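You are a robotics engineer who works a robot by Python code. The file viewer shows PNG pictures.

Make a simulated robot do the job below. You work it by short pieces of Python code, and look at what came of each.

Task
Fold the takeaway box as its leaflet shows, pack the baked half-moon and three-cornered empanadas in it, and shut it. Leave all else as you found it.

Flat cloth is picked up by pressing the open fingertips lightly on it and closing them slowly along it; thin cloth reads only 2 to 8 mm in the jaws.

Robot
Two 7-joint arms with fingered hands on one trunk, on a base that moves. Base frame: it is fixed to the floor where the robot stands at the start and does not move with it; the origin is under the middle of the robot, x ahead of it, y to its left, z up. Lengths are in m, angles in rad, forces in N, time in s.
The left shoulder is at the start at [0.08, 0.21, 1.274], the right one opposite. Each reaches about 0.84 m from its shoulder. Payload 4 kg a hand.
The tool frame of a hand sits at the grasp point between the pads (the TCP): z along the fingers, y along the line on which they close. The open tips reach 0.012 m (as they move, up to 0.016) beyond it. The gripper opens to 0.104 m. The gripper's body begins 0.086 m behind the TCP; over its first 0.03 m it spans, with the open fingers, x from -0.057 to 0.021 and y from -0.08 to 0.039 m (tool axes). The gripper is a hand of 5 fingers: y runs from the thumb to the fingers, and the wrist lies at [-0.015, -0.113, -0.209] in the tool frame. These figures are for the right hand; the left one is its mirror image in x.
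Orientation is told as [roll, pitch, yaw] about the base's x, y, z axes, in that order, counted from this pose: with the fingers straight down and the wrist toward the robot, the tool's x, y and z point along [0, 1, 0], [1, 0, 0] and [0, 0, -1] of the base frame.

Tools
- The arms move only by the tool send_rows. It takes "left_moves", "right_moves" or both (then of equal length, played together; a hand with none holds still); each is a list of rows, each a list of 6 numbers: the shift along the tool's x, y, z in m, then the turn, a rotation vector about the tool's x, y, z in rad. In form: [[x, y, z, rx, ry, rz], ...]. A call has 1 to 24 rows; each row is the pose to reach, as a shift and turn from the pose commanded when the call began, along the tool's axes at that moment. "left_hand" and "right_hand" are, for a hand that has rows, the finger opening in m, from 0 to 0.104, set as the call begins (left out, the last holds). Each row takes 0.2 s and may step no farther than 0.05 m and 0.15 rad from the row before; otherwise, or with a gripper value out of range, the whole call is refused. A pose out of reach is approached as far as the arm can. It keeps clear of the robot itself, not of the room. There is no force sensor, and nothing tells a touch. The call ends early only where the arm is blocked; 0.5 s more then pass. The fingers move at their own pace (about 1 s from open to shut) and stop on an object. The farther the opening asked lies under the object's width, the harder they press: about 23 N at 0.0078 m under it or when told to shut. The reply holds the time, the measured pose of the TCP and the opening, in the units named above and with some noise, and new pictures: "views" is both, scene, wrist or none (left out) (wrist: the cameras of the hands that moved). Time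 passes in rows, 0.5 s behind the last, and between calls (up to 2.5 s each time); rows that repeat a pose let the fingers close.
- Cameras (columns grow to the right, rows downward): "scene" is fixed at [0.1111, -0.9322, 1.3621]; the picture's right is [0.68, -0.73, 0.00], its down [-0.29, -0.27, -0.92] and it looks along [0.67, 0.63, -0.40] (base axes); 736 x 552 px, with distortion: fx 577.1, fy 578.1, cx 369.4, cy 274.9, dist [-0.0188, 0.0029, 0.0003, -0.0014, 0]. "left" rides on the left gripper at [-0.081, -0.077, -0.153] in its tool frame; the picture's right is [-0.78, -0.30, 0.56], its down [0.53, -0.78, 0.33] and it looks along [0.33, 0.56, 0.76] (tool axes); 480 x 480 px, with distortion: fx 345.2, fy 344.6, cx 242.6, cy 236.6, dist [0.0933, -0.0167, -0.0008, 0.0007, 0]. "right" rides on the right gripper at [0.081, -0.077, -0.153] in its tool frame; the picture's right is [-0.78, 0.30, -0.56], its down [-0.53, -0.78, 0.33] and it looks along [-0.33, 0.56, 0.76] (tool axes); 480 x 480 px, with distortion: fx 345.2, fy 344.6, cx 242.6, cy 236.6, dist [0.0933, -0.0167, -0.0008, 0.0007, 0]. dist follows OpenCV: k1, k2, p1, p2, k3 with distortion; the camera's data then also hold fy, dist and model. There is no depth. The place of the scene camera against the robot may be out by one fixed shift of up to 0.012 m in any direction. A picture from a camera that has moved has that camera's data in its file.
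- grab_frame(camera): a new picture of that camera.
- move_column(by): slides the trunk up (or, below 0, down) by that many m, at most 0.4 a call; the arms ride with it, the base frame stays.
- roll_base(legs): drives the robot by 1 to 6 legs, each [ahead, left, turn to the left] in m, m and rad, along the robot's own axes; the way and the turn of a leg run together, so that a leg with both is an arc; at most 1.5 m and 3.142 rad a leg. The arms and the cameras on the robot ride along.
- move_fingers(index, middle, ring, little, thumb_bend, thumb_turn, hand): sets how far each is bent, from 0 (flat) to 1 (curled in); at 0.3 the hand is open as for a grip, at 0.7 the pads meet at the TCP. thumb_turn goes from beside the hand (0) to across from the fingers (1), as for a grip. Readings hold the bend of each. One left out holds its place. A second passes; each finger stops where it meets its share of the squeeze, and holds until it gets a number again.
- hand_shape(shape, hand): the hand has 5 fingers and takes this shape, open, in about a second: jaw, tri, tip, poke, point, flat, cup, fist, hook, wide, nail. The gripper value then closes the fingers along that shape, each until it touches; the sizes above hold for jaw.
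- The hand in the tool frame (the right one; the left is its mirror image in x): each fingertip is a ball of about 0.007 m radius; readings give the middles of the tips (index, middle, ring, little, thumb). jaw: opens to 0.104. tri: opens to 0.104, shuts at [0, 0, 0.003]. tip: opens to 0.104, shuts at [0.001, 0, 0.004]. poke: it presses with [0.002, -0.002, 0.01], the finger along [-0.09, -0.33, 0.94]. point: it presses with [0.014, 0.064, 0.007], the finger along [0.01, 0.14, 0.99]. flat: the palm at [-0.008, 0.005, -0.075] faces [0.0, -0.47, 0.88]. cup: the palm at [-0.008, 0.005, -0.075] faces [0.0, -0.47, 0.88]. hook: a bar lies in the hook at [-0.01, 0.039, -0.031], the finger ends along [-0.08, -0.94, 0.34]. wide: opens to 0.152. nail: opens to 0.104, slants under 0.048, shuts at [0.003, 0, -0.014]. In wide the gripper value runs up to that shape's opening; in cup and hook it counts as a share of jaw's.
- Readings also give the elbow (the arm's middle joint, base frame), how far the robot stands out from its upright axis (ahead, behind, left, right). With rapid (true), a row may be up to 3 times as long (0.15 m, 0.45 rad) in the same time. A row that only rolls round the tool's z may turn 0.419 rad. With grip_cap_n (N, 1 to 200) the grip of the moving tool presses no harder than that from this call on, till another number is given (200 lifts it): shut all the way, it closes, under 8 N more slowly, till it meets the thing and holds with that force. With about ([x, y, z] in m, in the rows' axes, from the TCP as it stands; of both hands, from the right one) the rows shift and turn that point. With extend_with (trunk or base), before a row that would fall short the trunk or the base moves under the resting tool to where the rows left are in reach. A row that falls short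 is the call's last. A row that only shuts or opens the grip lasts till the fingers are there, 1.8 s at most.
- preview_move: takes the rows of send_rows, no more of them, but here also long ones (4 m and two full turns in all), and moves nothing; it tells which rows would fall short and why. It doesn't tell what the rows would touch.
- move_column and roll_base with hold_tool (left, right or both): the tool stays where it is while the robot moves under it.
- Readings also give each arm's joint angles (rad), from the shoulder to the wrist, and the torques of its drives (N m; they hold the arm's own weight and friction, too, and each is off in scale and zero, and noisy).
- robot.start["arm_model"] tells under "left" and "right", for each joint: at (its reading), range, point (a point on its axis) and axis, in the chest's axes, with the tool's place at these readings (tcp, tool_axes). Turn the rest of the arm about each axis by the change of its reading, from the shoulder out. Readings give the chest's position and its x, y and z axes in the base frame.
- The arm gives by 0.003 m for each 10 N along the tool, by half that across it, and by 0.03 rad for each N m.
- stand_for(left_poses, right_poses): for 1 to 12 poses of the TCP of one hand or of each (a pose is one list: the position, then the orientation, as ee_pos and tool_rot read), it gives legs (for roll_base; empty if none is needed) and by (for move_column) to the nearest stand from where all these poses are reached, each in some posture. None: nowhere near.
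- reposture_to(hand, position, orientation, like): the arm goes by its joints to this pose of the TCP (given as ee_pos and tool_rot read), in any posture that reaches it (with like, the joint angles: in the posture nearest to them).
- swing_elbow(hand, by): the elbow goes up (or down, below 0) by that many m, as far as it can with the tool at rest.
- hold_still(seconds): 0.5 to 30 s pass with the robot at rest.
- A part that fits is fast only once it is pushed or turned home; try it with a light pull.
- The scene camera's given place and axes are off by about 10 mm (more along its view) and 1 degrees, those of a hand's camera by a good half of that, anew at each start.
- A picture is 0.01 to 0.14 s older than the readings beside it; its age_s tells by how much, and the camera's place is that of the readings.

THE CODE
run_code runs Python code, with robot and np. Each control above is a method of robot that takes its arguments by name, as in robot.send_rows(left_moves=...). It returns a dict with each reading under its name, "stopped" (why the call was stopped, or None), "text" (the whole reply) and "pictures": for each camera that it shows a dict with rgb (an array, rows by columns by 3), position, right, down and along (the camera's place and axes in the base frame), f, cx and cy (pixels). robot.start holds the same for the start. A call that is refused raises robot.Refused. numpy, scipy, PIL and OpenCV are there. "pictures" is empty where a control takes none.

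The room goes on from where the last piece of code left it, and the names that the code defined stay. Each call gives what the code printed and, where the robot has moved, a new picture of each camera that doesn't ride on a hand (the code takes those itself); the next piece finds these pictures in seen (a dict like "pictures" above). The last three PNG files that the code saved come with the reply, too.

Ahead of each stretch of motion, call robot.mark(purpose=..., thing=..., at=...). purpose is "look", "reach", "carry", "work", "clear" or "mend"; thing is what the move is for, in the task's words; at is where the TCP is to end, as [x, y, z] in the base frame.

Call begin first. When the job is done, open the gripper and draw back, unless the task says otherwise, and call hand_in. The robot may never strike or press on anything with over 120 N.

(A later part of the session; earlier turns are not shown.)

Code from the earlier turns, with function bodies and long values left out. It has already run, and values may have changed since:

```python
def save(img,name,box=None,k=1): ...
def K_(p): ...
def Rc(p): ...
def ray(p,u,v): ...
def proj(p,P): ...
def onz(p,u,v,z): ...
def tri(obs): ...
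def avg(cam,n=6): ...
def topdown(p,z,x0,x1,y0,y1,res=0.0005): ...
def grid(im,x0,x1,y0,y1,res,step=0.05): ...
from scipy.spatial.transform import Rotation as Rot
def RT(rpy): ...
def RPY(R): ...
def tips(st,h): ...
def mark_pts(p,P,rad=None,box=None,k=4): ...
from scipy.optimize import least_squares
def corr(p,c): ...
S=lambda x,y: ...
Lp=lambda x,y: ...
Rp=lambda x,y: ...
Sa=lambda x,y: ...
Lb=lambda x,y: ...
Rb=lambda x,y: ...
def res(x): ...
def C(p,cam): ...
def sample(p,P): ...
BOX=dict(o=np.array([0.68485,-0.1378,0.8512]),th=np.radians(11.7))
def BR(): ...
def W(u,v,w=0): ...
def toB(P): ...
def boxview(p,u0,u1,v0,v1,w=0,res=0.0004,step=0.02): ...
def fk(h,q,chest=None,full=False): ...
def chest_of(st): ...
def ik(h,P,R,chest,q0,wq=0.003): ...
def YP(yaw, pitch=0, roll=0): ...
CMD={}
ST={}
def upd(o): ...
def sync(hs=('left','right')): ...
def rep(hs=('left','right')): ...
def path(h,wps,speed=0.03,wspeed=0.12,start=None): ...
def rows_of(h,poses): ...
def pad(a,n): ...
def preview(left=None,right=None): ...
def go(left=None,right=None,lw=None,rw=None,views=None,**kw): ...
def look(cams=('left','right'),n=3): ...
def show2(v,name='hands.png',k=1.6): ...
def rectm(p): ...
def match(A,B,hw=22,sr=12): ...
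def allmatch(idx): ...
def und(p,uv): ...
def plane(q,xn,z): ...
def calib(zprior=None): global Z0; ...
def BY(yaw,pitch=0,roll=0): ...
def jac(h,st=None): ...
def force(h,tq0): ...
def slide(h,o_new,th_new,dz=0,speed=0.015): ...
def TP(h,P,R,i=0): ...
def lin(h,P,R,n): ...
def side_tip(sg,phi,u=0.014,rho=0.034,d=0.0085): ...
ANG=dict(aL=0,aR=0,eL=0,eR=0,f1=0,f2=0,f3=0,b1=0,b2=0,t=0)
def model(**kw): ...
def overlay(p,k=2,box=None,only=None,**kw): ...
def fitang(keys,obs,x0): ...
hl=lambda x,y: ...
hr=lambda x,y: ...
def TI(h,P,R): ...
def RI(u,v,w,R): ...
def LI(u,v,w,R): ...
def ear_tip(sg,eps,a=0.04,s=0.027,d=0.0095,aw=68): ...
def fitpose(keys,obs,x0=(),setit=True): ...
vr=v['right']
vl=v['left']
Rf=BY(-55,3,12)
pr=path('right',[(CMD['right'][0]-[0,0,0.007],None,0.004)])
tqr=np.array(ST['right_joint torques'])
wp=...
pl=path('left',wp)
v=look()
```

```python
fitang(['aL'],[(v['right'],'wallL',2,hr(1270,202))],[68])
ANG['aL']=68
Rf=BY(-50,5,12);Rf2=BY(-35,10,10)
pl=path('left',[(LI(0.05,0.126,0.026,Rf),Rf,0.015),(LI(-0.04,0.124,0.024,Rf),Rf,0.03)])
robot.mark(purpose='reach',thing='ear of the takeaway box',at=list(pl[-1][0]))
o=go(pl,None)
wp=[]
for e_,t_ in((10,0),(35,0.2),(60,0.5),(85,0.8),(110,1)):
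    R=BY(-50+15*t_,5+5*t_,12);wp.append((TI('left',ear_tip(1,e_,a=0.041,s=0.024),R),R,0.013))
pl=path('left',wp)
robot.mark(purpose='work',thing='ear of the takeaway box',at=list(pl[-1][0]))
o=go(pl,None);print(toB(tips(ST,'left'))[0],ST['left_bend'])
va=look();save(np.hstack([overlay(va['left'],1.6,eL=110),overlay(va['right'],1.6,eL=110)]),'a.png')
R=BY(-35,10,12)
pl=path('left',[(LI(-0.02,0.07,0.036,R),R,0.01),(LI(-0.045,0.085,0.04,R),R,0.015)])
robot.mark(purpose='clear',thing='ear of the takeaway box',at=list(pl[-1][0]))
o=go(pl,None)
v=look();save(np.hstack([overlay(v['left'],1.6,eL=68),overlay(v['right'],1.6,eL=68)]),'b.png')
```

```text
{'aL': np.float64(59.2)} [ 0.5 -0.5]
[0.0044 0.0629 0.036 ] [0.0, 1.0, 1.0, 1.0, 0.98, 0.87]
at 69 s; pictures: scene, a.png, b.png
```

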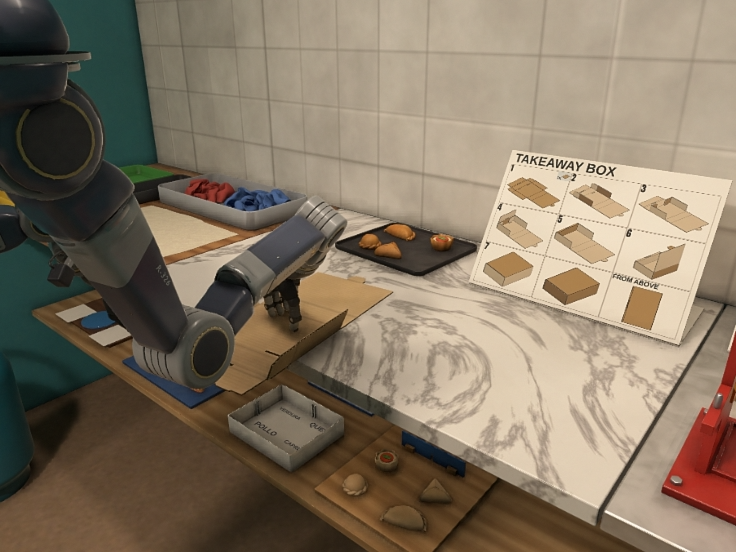

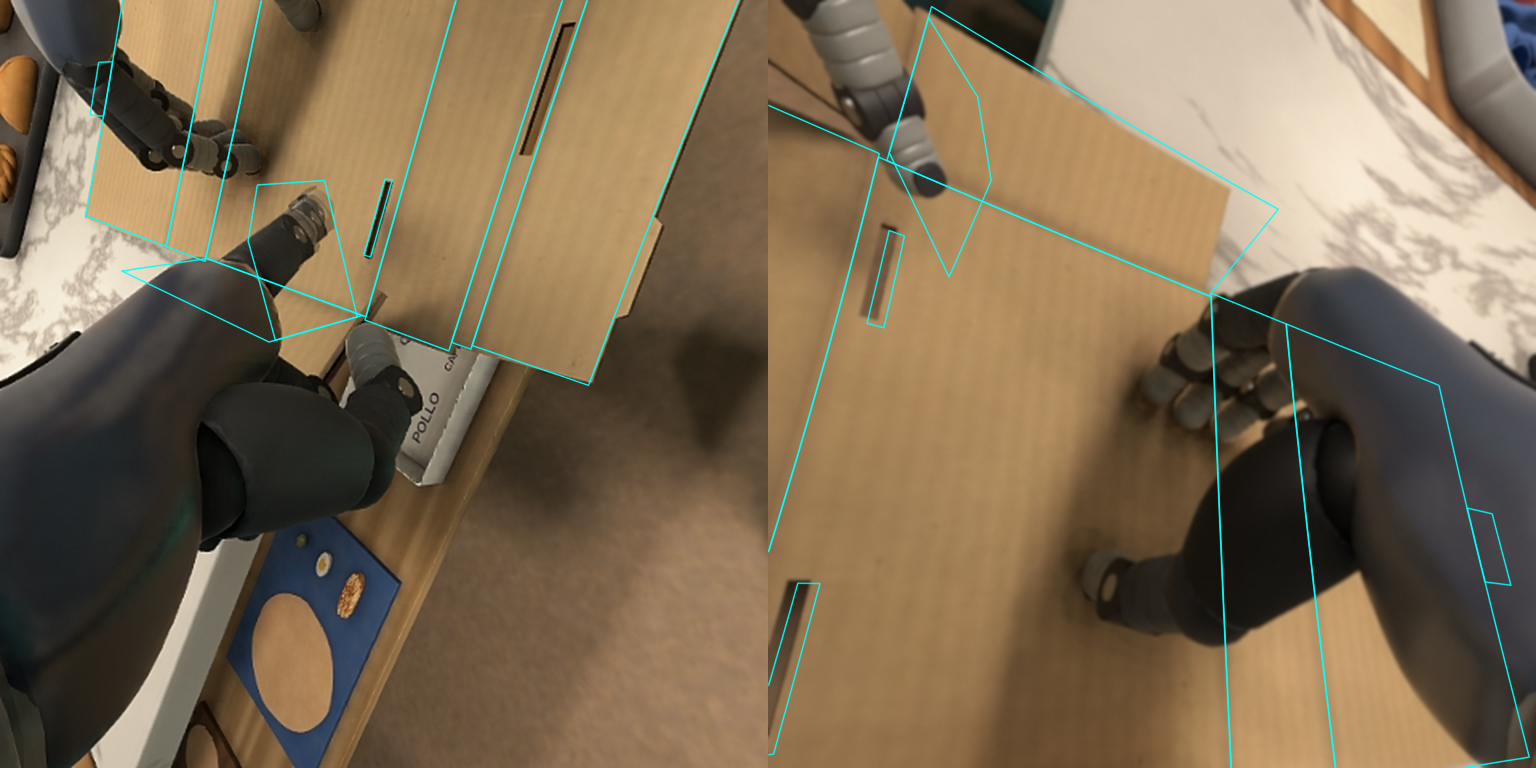

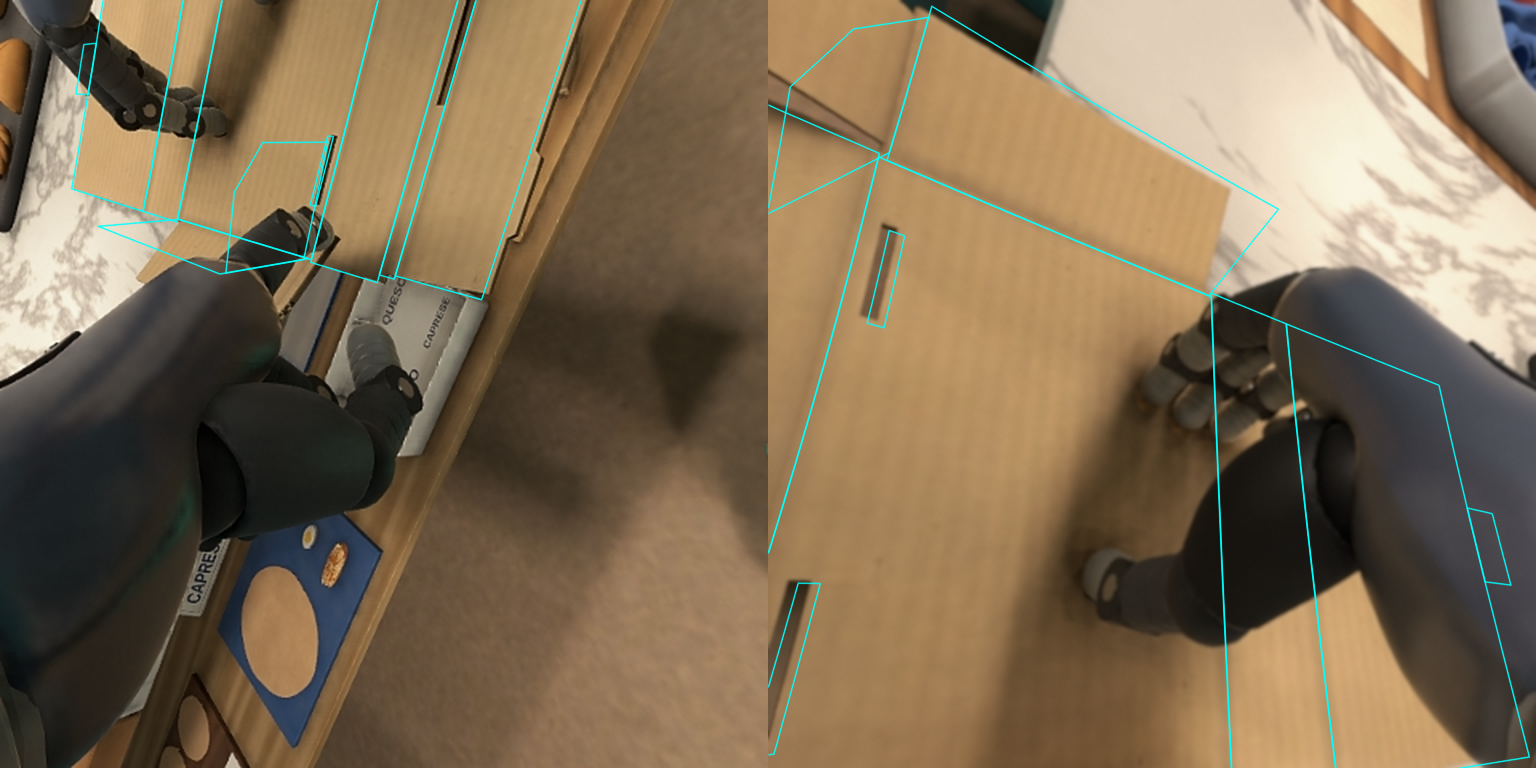

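```python
ANG['aL']=25
save(np.hstack([overlay(v['left'],4,(60,100,260,240),eL=40,only=['earL','wallL']),overlay(v['right'],4,(0,0,200,140),eL=40,only=['earL','wallL'])]),'a.png')
save(np.hstack([overlay(va['left'],4,(120,120,320,300),eL=40,only=['earL','wallL']),overlay(va['right'],4,(0,0,200,180),eL=40,only=['earL','wallL'])]),'b.png')
sv=look(['scene']);save(np.hstack([overlay(sv['scene'],5,(160,260,400,400))]),'c.png')
```

```text
at 69 s; pictures: a.png, b.png, c.png
```

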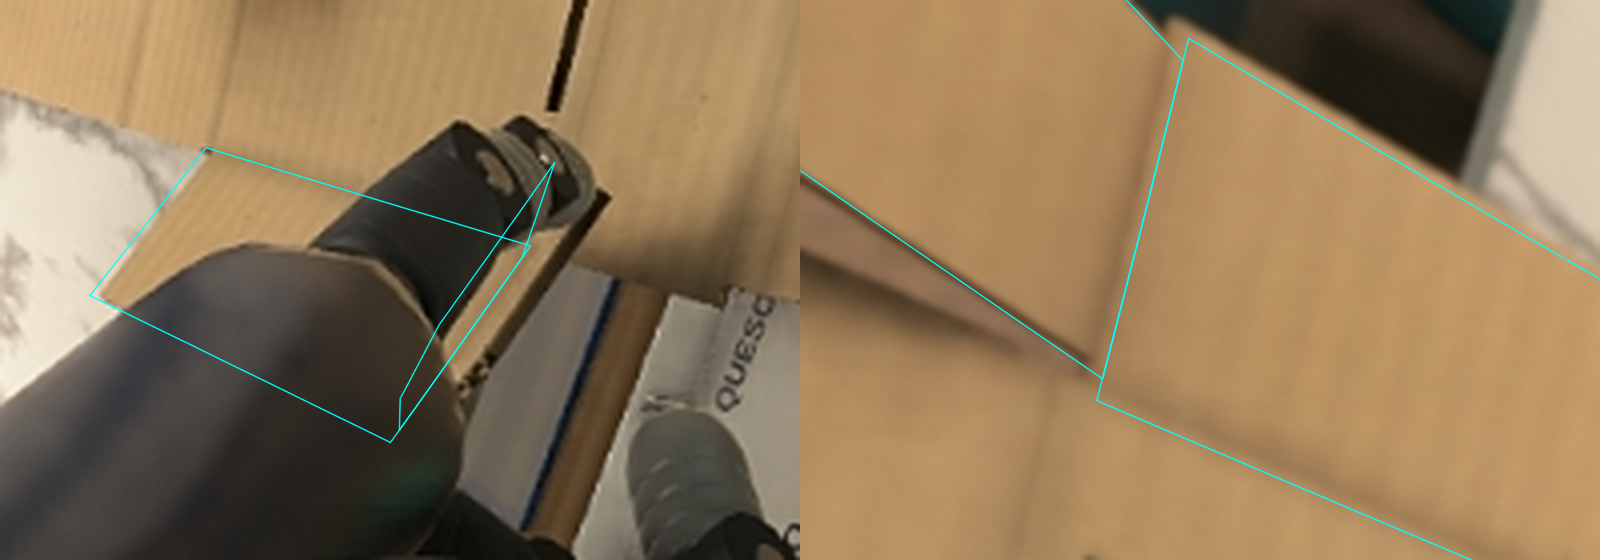

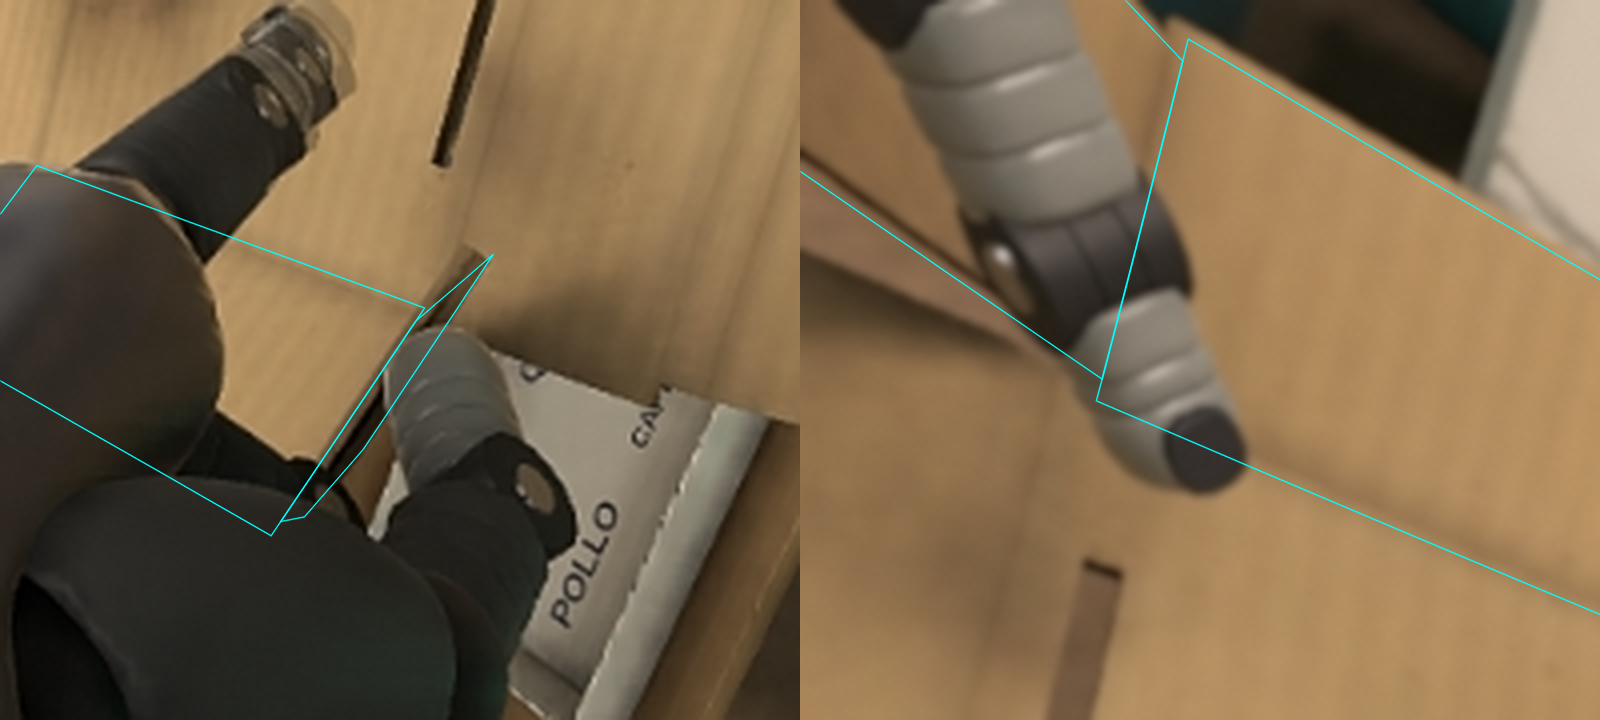

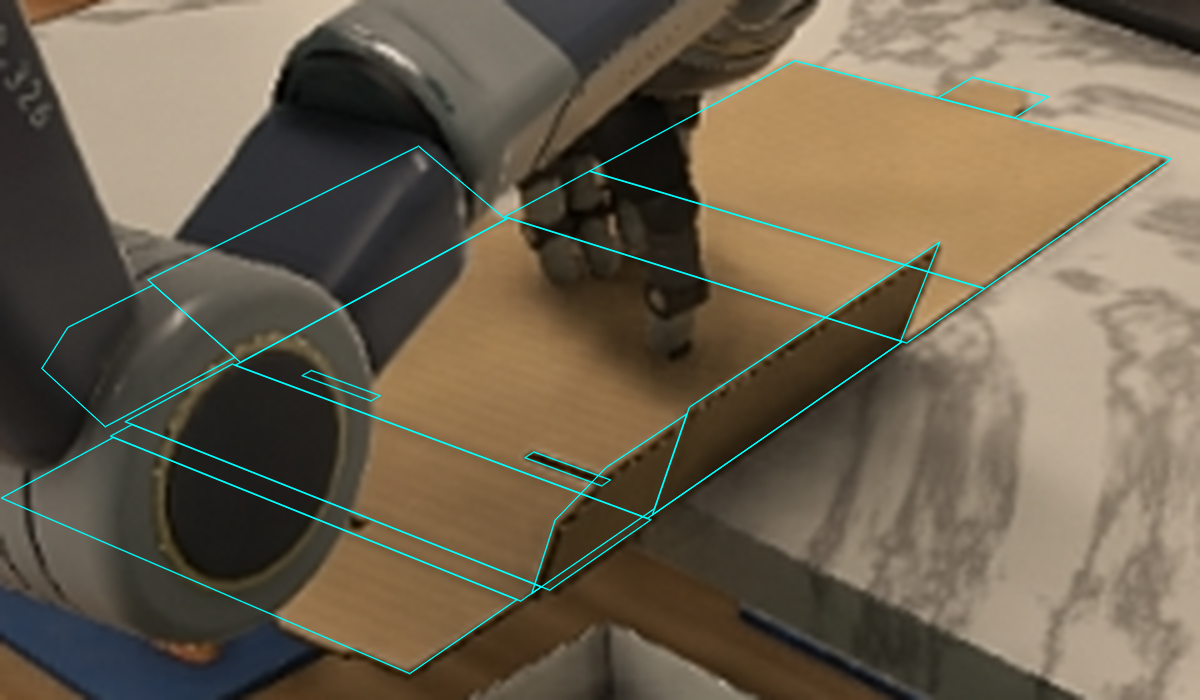

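```python
ANG['eL']=30
Rf=BY(-55,3,12)
hold=W(0.088,-0.024,0);hold[2]=0.853
Rh=BY(72)
pr=path('right',[(CMD['right'][0]+[0,0,0.014],None,0.01),(hold+[0,0,0.014],Rh,0.012),(hold,Rh,0.006)])
pl=path('left',[(LI(-0.04,0.09,0.066,Rf),Rf,0.02),(LI(0.0,0.168,0.05,Rf),Rf,0.035),(LI(0.015,0.166,-0.004,Rf),Rf,0.025),(LI(0.028,0.131,-0.006,Rf),Rf,0.015)])
robot.mark(purpose='mend',thing='side wall of the takeaway box',at=list(pl[-1][0]))
o=go(pl,pr);rep();print(toB(tips(ST,'right')))
wp=[]
for f,rho,t_ in ((30,0.036,0),(55,0.037,0),(80,0.037,0),(100,0.036,0.1),(120,0.034,0.45)):
    R=BY(-55-15*t_,3+32*t_,12-6*t_);wp.append((TI('left',side_tip(1,f,u=0.029,rho=rho,d=0.0105),R),R,0.011))
pl=path('left',wp)
robot.mark(purpose='work',thing='side wall of the takeaway box',at=list(pl[-1][0]))
o=go(pl,None);rep();print(toB(tips(ST,'left'))[0],ST['left_fingertips'][0])
v=look();save(np.hstack([overlay(v['left'],1.6,aL=120),overlay(v['right'],1.6,aL=120)]),'b.png')
```

```text
left pos [0.5518 0.0521 0.8265] box [-0.0158  0.2245 -0.0254] err mm [-1.7  2.2 -0.6] rot err [-0.003  0.001  0.001] w 0.051 
   bend [0.0, 1.0, 1.0, 1.0, 0.98, 0.87] q [0.272, -0.332, -0.058, 1.983, 0.414, -1.189, -1.148] tq [0.11, 1.55, 0.08, 5.44, 0.59, 0.55, -0.01]
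right pos [ 0.6971 -0.1725  0.8635] box [ 0.0884 -0.0219  0.0116] err mm [ 0.1  2.1 10.5] rot err [ 0.006 -0.005 -0.004] w 0.0603 
   bend [0.46, 0.46, 0.47, 0.47, 0.49, 1.0] q [-0.119, 0.49, -0.042, 1.26, 0.637, -1.527, -1.22] tq [-0.37, 5.29, 0.68, 0.85, -0.96, 0.76, -0.35]
[[ 0.0942  0.016   0.008 ]
 [ 0.1105  0.0104  0.0094]
 [ 0.1256  0.0058  0.0118]
 [ 0.1416  0.0011  0.0236]
 [ 0.0758 -0.0594  0.0092]]
left pos [0.5704 0.0176 0.8931] box [-0.0034  0.1873  0.0412] err mm [0.4 2.9 1.8] rot err [-0.006 -0.007  0.019] w 0.0462 
   bend [0.06, 1.0, 1.0, 1.0, 0.98, 0.87] q [0.133, 0.019, -0.255, 2.016, 0.152, -1.682, -0.796] tq [-2.76, 3.24, -2.04, 3.79, 1.69, 0.03, -0.1]
right pos [ 0.6975 -0.1714  0.8644] box [ 0.089  -0.0209  0.0125] err mm [ 0.5  3.2 11.4] rot err [ 0.006 -0.007 -0.004] w 0.0596 
   bend [0.48, 0.47, 0.47, 0.47, 0.46, 1.0] q [-0.117, 0.49, -0.042, 1.26, 0.637, -1.527, -1.222] tq [-0.64, 5.44, 0.19, 0.54, -1.33, 0.76, -0.23]
[0.0276 0.0988 0.0311] [-0.0133, 0.0913, -0.0196]
at 75 s; pictures: scene, b.png
```

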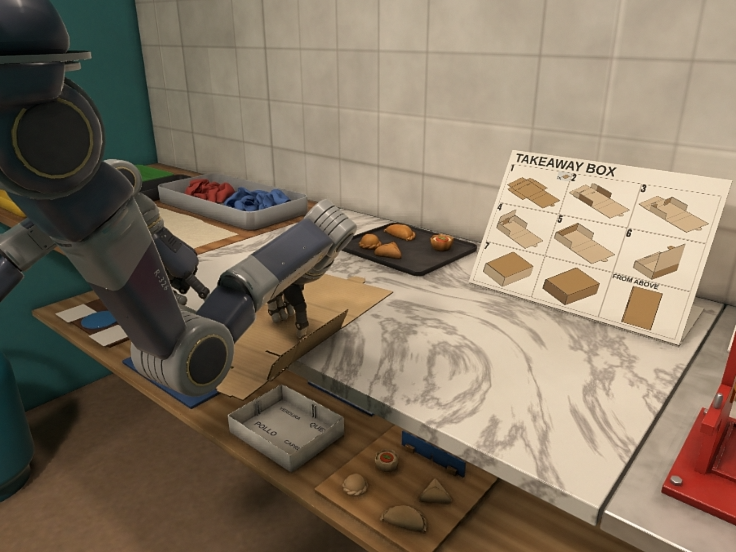

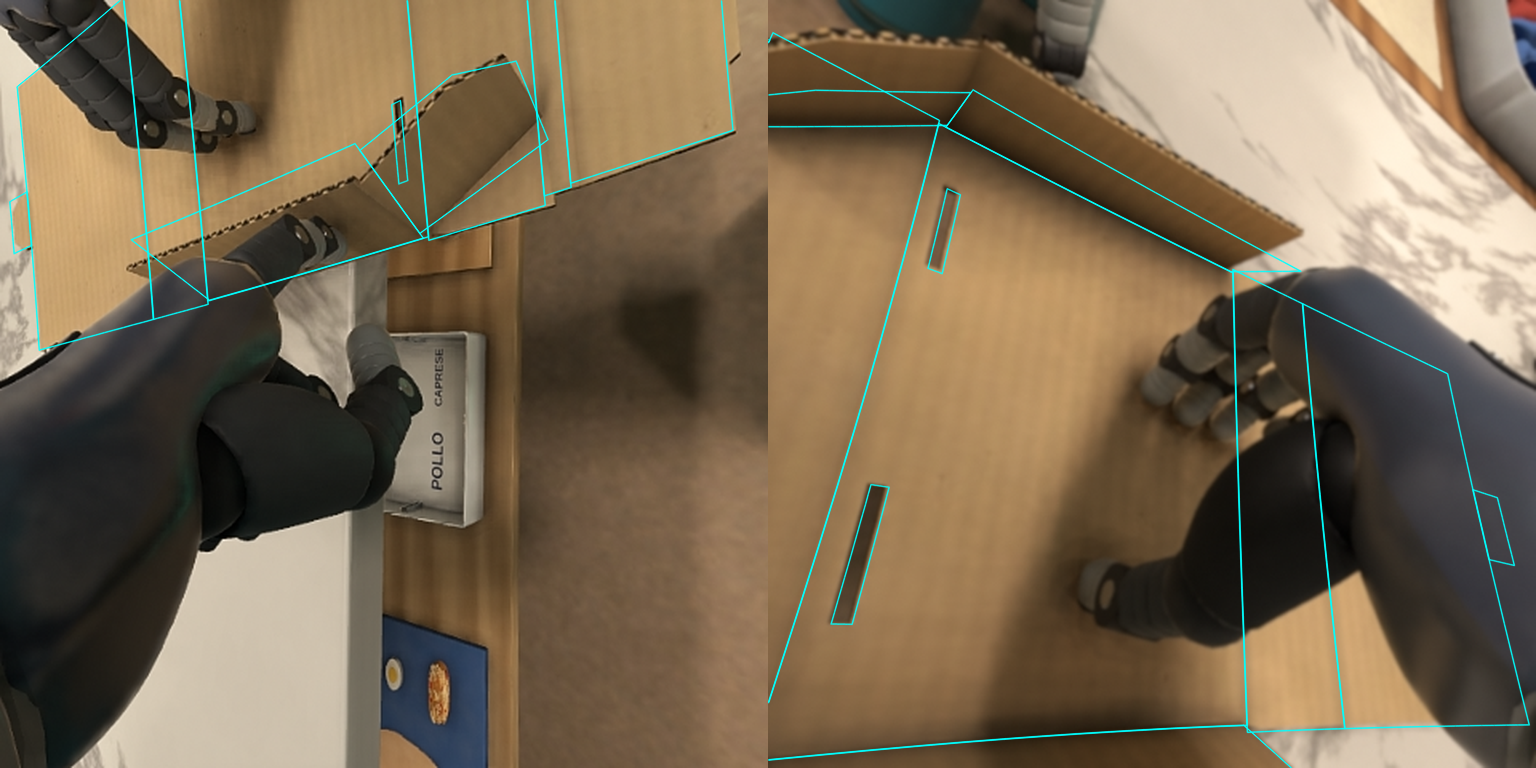

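```python
vl=v['left'];vr=v['right']
fitang(['aL','eL'],[(vl,'wallL',2,hl(127,269)),(vl,'wallL',1,hl(361,178)),(vl,'earL',3,hl(503,55)),(vl,'earL',4,hl(533,125)),(vr,'wallL',2,hr(1302,232)),(vr,'wallL',1,hr(983,38))],[105,35])
fitang(['f1'],[(vl,'inner',3,hl(735,134)),(vl,'front',3,hl(553,204))],[0])
save(vl,'a.png',(200,10,480,180),5)
sv=look(['scene']);save(np.hstack([overlay(sv['scene'],5,(160,260,400,410))]),'c.png')
```

```text
{'aL': np.float64(102.0), 'eL': np.float64(32.3)} [-3.1 -1.6 -7.8  0.7 -2.4  3.6  1.6 -2.9  4.   2.6  2.2  1.2]
{'f1': np.float64(-2.4)} [-1.2  0.8 -4.   1.5]
at 75 s; pictures: a.png, c.png
```

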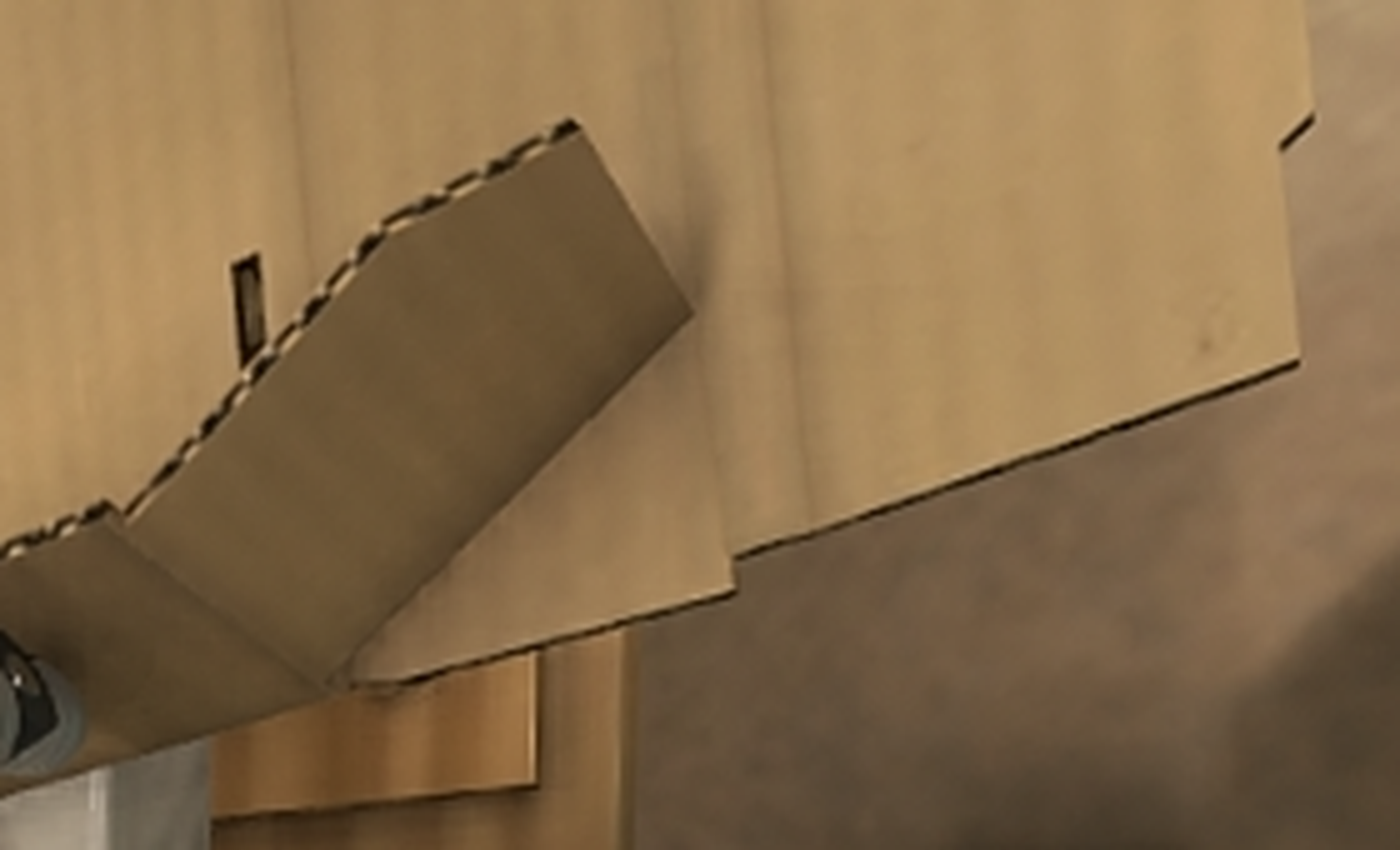

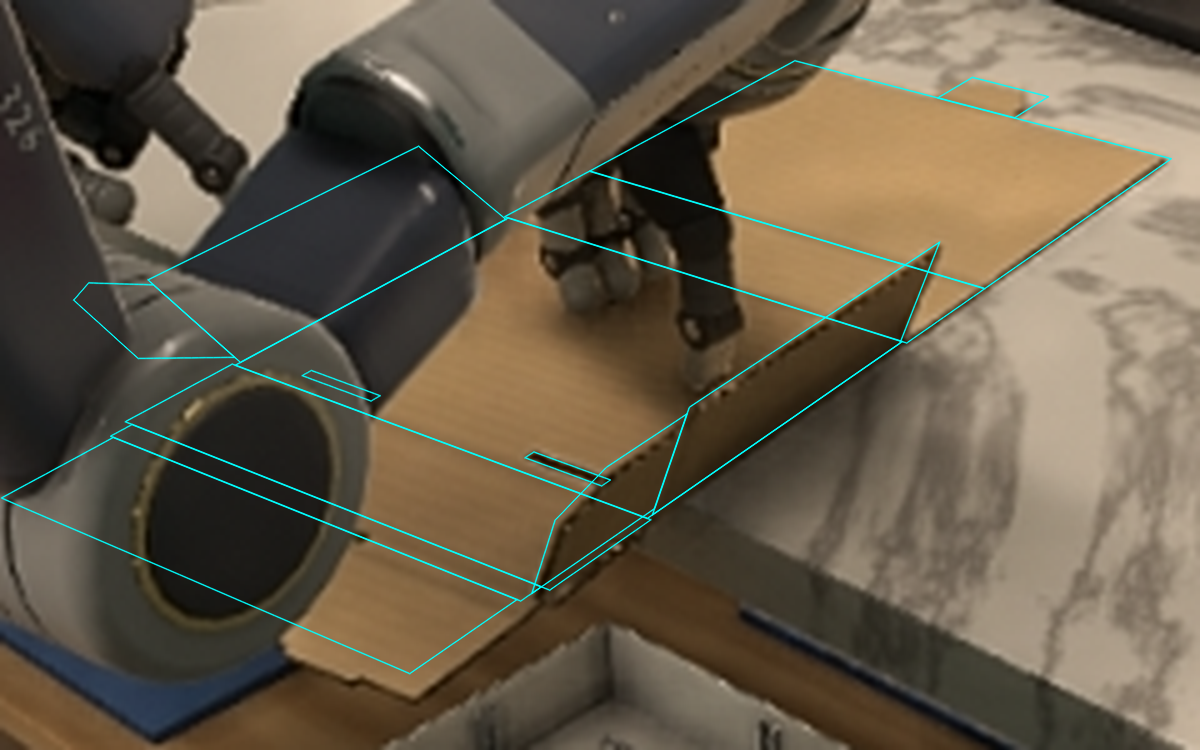

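```python
wp=[]
for f,rho,pt in ((120,0.035,5),(130,0.033,11),(143,0.032,22)):
    R=BY(-72,pt,8);wp.append((TI('left',side_tip(1,f,u=0.029,rho=rho,d=0.0095),R),R,0.006))
pl=path('left',wp,wspeed=0.09)
robot.mark(purpose='work',thing='side wall of the takeaway box',at=list(pl[-1][0]))
o=go(pl,None);rep();print(toB(tips(ST,'left'))[0],ST['left_fingertips'][0])
v=look();save(np.hstack([overlay(v['left'],1.6,aL=140,eL=10),overlay(v['right'],1.6,aL=140,eL=10)]),'b.png')
```

```text
left pos [0.5896 0.0092 0.8935] box [0.014  0.1757 0.0416] err mm [ 1.1 -0.3  2.4] rot err [-0.006 -0.004  0.005] w 0.0471 
   bend [0.03, 1.0, 1.0, 1.0, 0.98, 0.87] q [0.099, 0.161, -0.278, 1.894, 0.188, -1.782, -0.908] tq [-0.57, 5.23, 0.14, 4.2, 0.65, 0.89, 0.07]
right pos [ 0.6974 -0.174   0.8644] box [ 0.0885 -0.0234  0.0125] err mm [ 0.4  0.6 11.4] rot err [ 0.001 -0.008 -0.003] w 0.0586 
   bend [0.47, 0.47, 0.47, 0.47, 0.47, 1.0] q [-0.117, 0.494, -0.044, 1.257, 0.634, -1.527, -1.225] tq [-1.15, 5.03, 0.04, 0.06, -0.53, 0.34, -0.09]
[0.0297 0.0831 0.0237] [-0.0116, 0.0929, -0.0193]
at 77 s; pictures: scene, b.png
```

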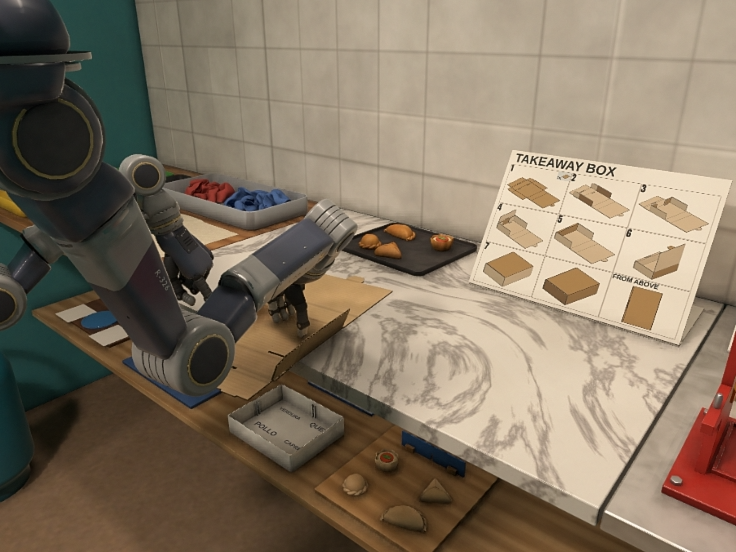

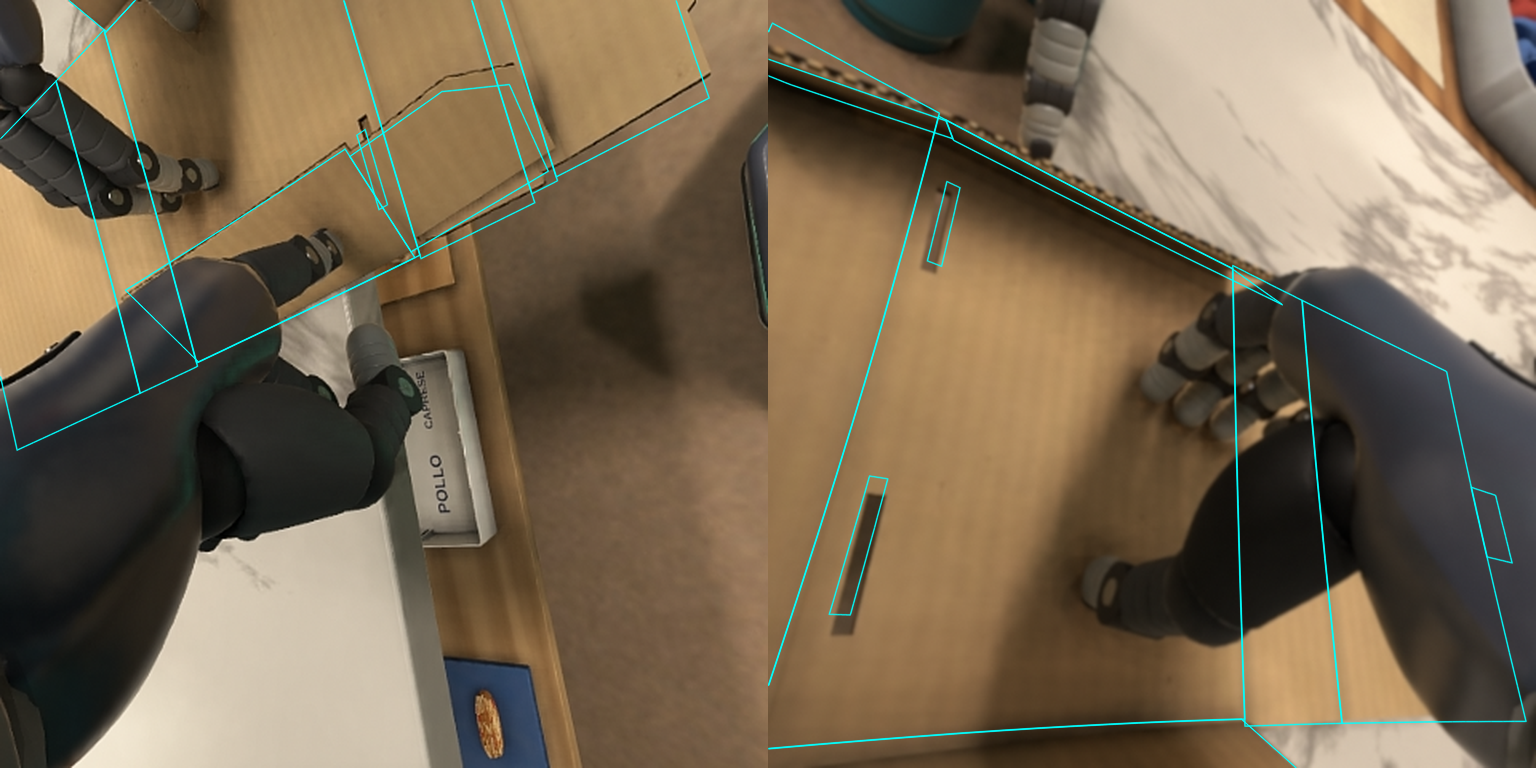

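```python
vl=v['left'];vr=v['right']
fitpose(['aL'],[(vr,'slot1',3,hr(935,273)),(vr,'slot1',0,hr(922,268)),(vr,'slot-1',0,hr(868,493)),(vr,'slot-1',3,hr(886,496)),(vr,'slot-1',2,hr(852,635)),(vr,'slot-1',1,hr(831,634)),(vl,'wallL',1,hl(345,145)),(vl,'wallL',2,hl(122,296)),(vl,'slot1',0,hl(366,115))],[130])
wp=[]
for f,rho,pt in ((150,0.034,27),(163,0.034,34)):
    R=BY(-72,pt,8);wp.append((TI('left',side_tip(1,f,u=0.029,rho=rho,d=0.008),R),R,0.005))
pl=path('left',wp,wspeed=0.07)
robot.mark(purpose='work',thing='side wall of the takeaway box',at=list(pl[-1][0]))
o=go(pl,None);rep();print(toB(tips(ST,'left'))[0],ST['left_fingertips'][0])
v=look();save(np.hstack([overlay(v['left'],1.6,aL=160,eL=5),overlay(v['right'],1.6,aL=160,eL=5)]),'b.png')
```

```text
o [ 0.6066 -0.1709  0.8519] th 11.74 {'aL': np.float64(131.5)} [-0.8  1.  -1.9  1.  -0.4 -0.7 -0.  -1.2  0.3 -0.8  0.1  0.1 -2.  -1.8 -1.1  0.3 -0.8  1.6]
left pos [ 0.59   -0.0083  0.9079] box [0.0168 0.1625 0.056 ] err mm [1.9 1.8 5.5] rot err [-0.02  -0.027  0.022] w 0.0439 
   bend [0.07, 1.0, 1.0, 1.0, 0.98, 0.87] q [-0.024, 0.302, -0.361, 1.801, 0.065, -1.936, -0.707] tq [-3.58, 0.83, -1.99, 0.46, 1.79, -0.36, -0.19]
right pos [ 0.6998 -0.1718  0.8644] box [ 0.0911 -0.0199  0.0125] err mm [ 2.8  2.8 11.4] rot err [ 0.005 -0.014 -0.003] w 0.0591 
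   bend [0.47, 0.47, 0.47, 0.47, 0.49, 0.99] q [-0.117, 0.494, -0.042, 1.255, 0.637, -1.524, -1.229] tq [-1.44, 3.65, -0.05, 0.58, -0.5, -0.6, -0.04]
[0.032  0.0812 0.0203] [-0.011, 0.0881, -0.0152]
at 79 s; pictures: scene, b.png
```

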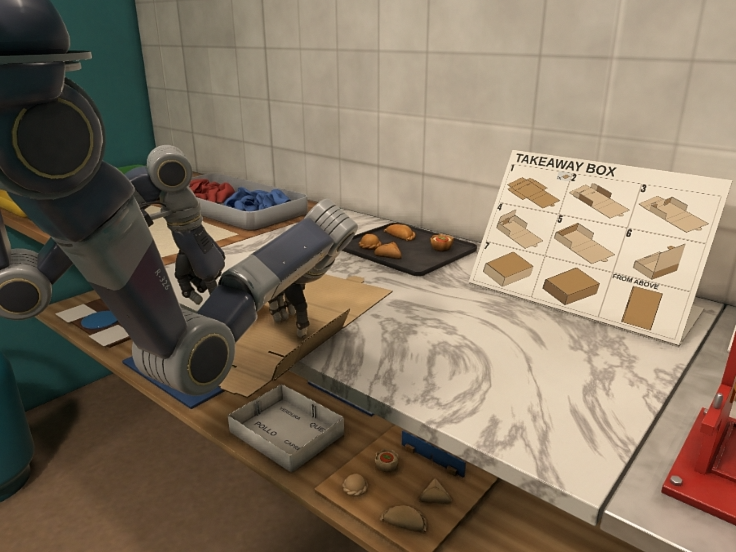

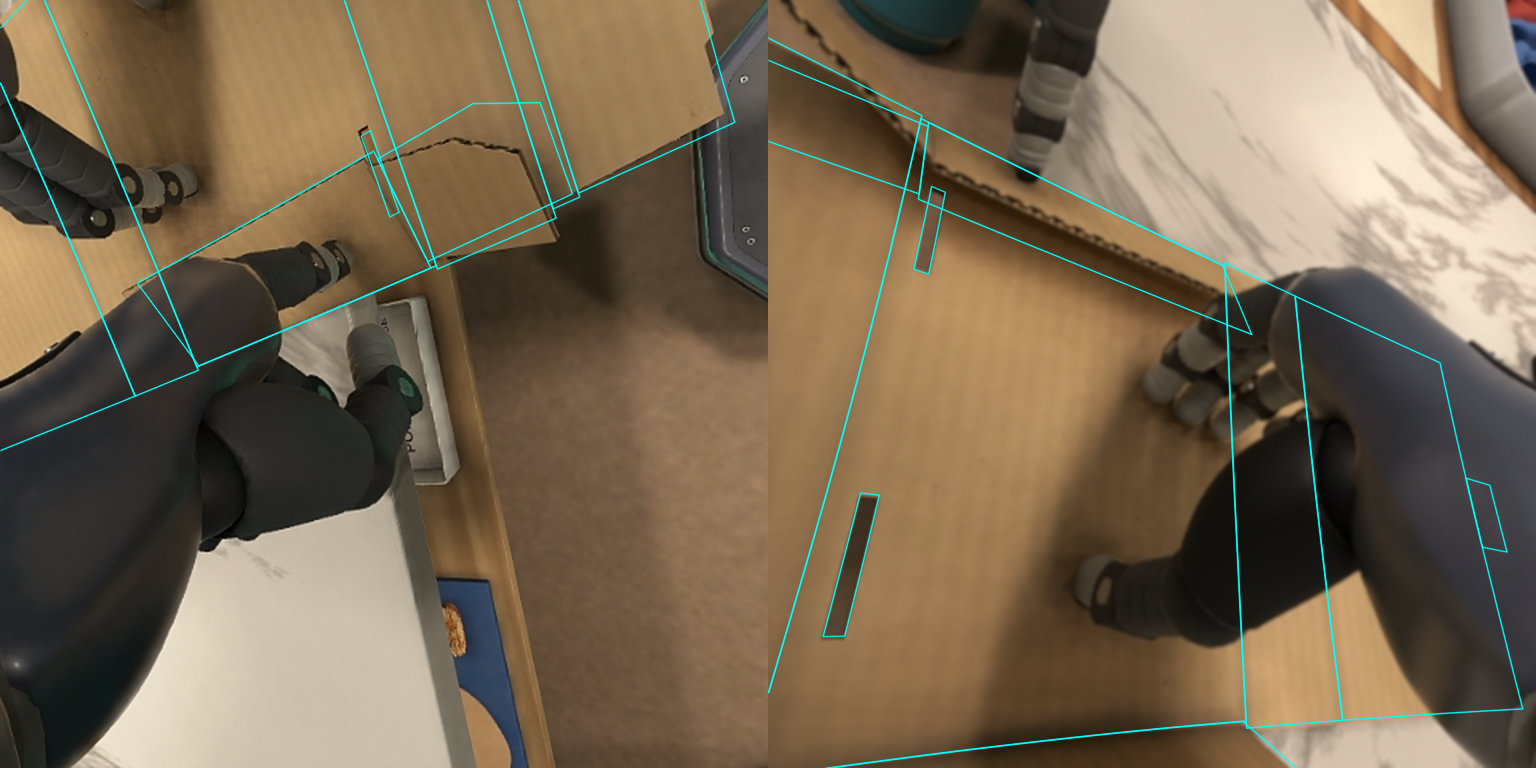

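```python
fitang(['aL','eL'],[(v['left'],'wallL',1,hl(369,156)),(v['left'],'wallL',2,hl(123,292)),(v['left'],'earL',4,hl(557,241)),(v['left'],'earL',3,hl(521,152))],[147,-20])
R=BY(-65,10,10);Rf=BY(-50,10,12)
pl=path('left',[(LI(0.029,0.088,0.032,R),R,0.008),(LI(0.029,0.115,0.032,R),R,0.01),(LI(0.02,0.155,0.03,Rf),Rf,0.015)],wspeed=0.12)
robot.mark(purpose='clear',thing='side wall of the takeaway box',at=list(pl[-1][0]))
o=go(pl,None,views='wrist');p1=o['pictures']['left'];p1['cam']='left'
v=look();save(np.hstack([overlay(v['left'],1.6,aL=75,eL=0),overlay(v['right'],1.6,aL=75,eL=0)]),'b.png');save(overlay(p1,1.6,aL=75,eL=0),'a.png');print(ST['clock'],p1['age_s'])
```

```text
{'aL': np.float64(148.2), 'eL': np.float64(-26.6)} [-1.5  1.8  1.   0.4  0.5  0.4 -1.1 -0.9]
81.3 0.042
at 81 s; pictures: scene, b.png, a.png
```

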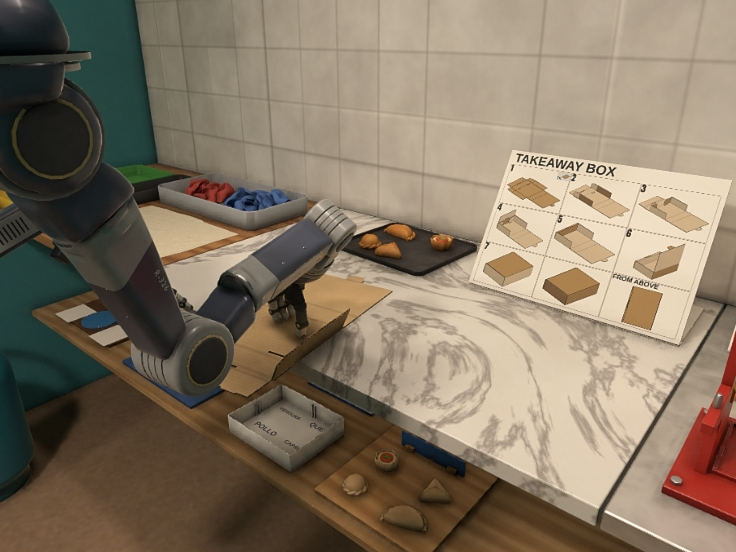

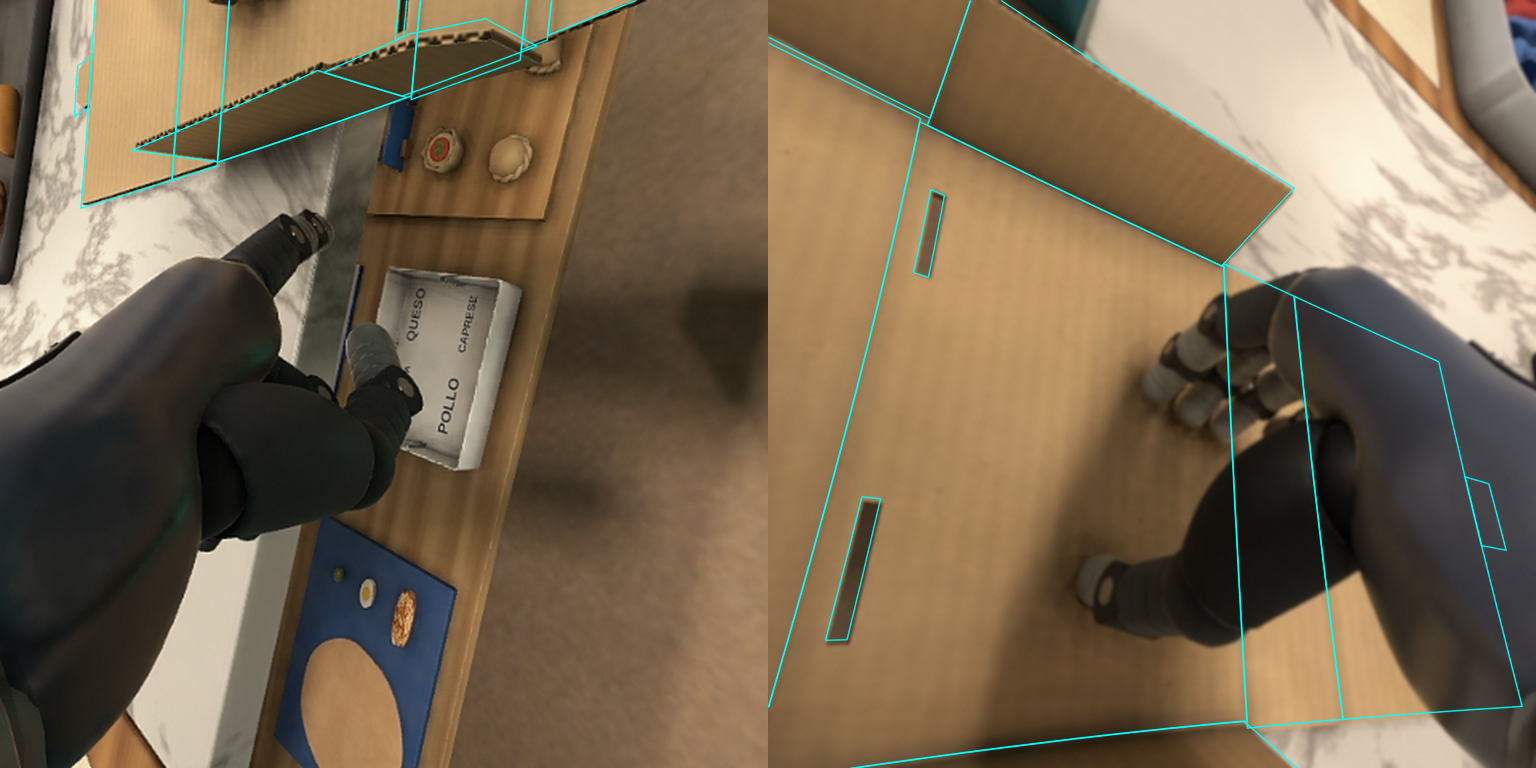

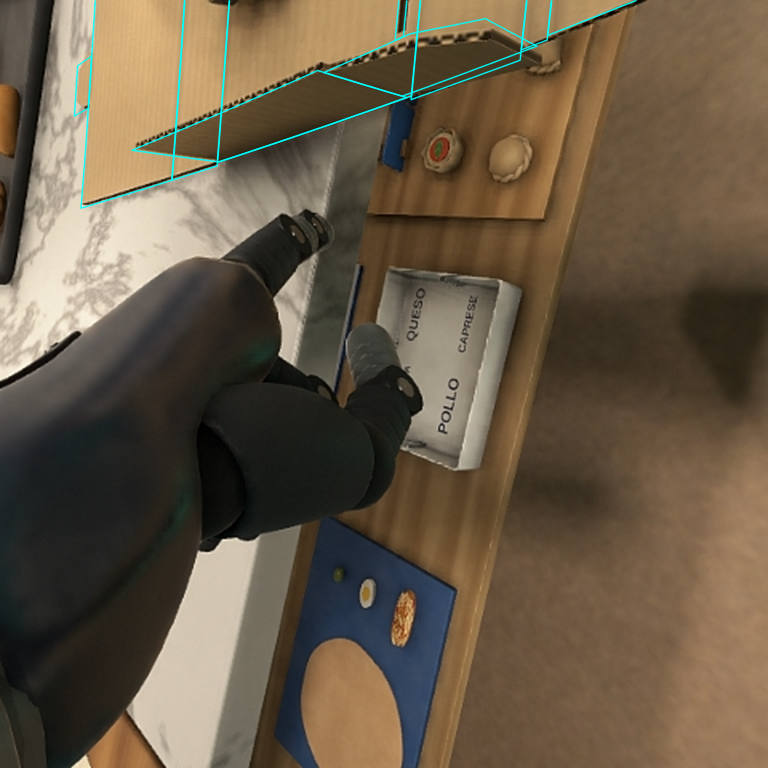

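```python
v=look(['left']);save(overlay(v['left'],1.6,aL=75,eL=-7),'a.png')
ANG.update(aL=75,eL=-7)
R=BY(-35,42,5)
pl0=path('left',[(LI(-0.02,0.142,0.03,BY(-42,28,8)),BY(-42,28,8),0.025),(LI(-0.04,0.126,0.025,R),R,0.02)])
wp=[(TI('left',ear_tip(1,e_,a=0.041,s=0.024,aw=aw_),R),R,0.014) for e_,aw_ in ((10,78),(40,82),(70,80),(100,75),(130,70),(155,66),(170,65))]
pl=path('left',wp,start=pl0[-1])
preview(pl0+pl)
for P,R_ in (pl0[-1],pl[-1]):
    q,e=ik('left',P,R_,chest_of(ST),np.array(ST['left_joint angles']));print(q,e)
```

```text
left 17 every row is in reach
left fingertips at the last pose, as now bent (base frame): [[0.625, -0.072, 0.88], [0.583, -0.033, 0.974], [0.592, -0.021, 0.981], [0.599, -0.011, 0.986], [0.579, -0.058, 0.926]]
[ 1.504  -0.6798 -1.5392  2.0328 -0.8441 -1.9291 -0.764 ] 6.458982181154343e-05
[ 1.8475 -1.0487 -1.5731  1.7222 -1.1657 -1.6553 -0.8818] 0.00229546136349366
at 81 s; pictures: scene, a.png
```

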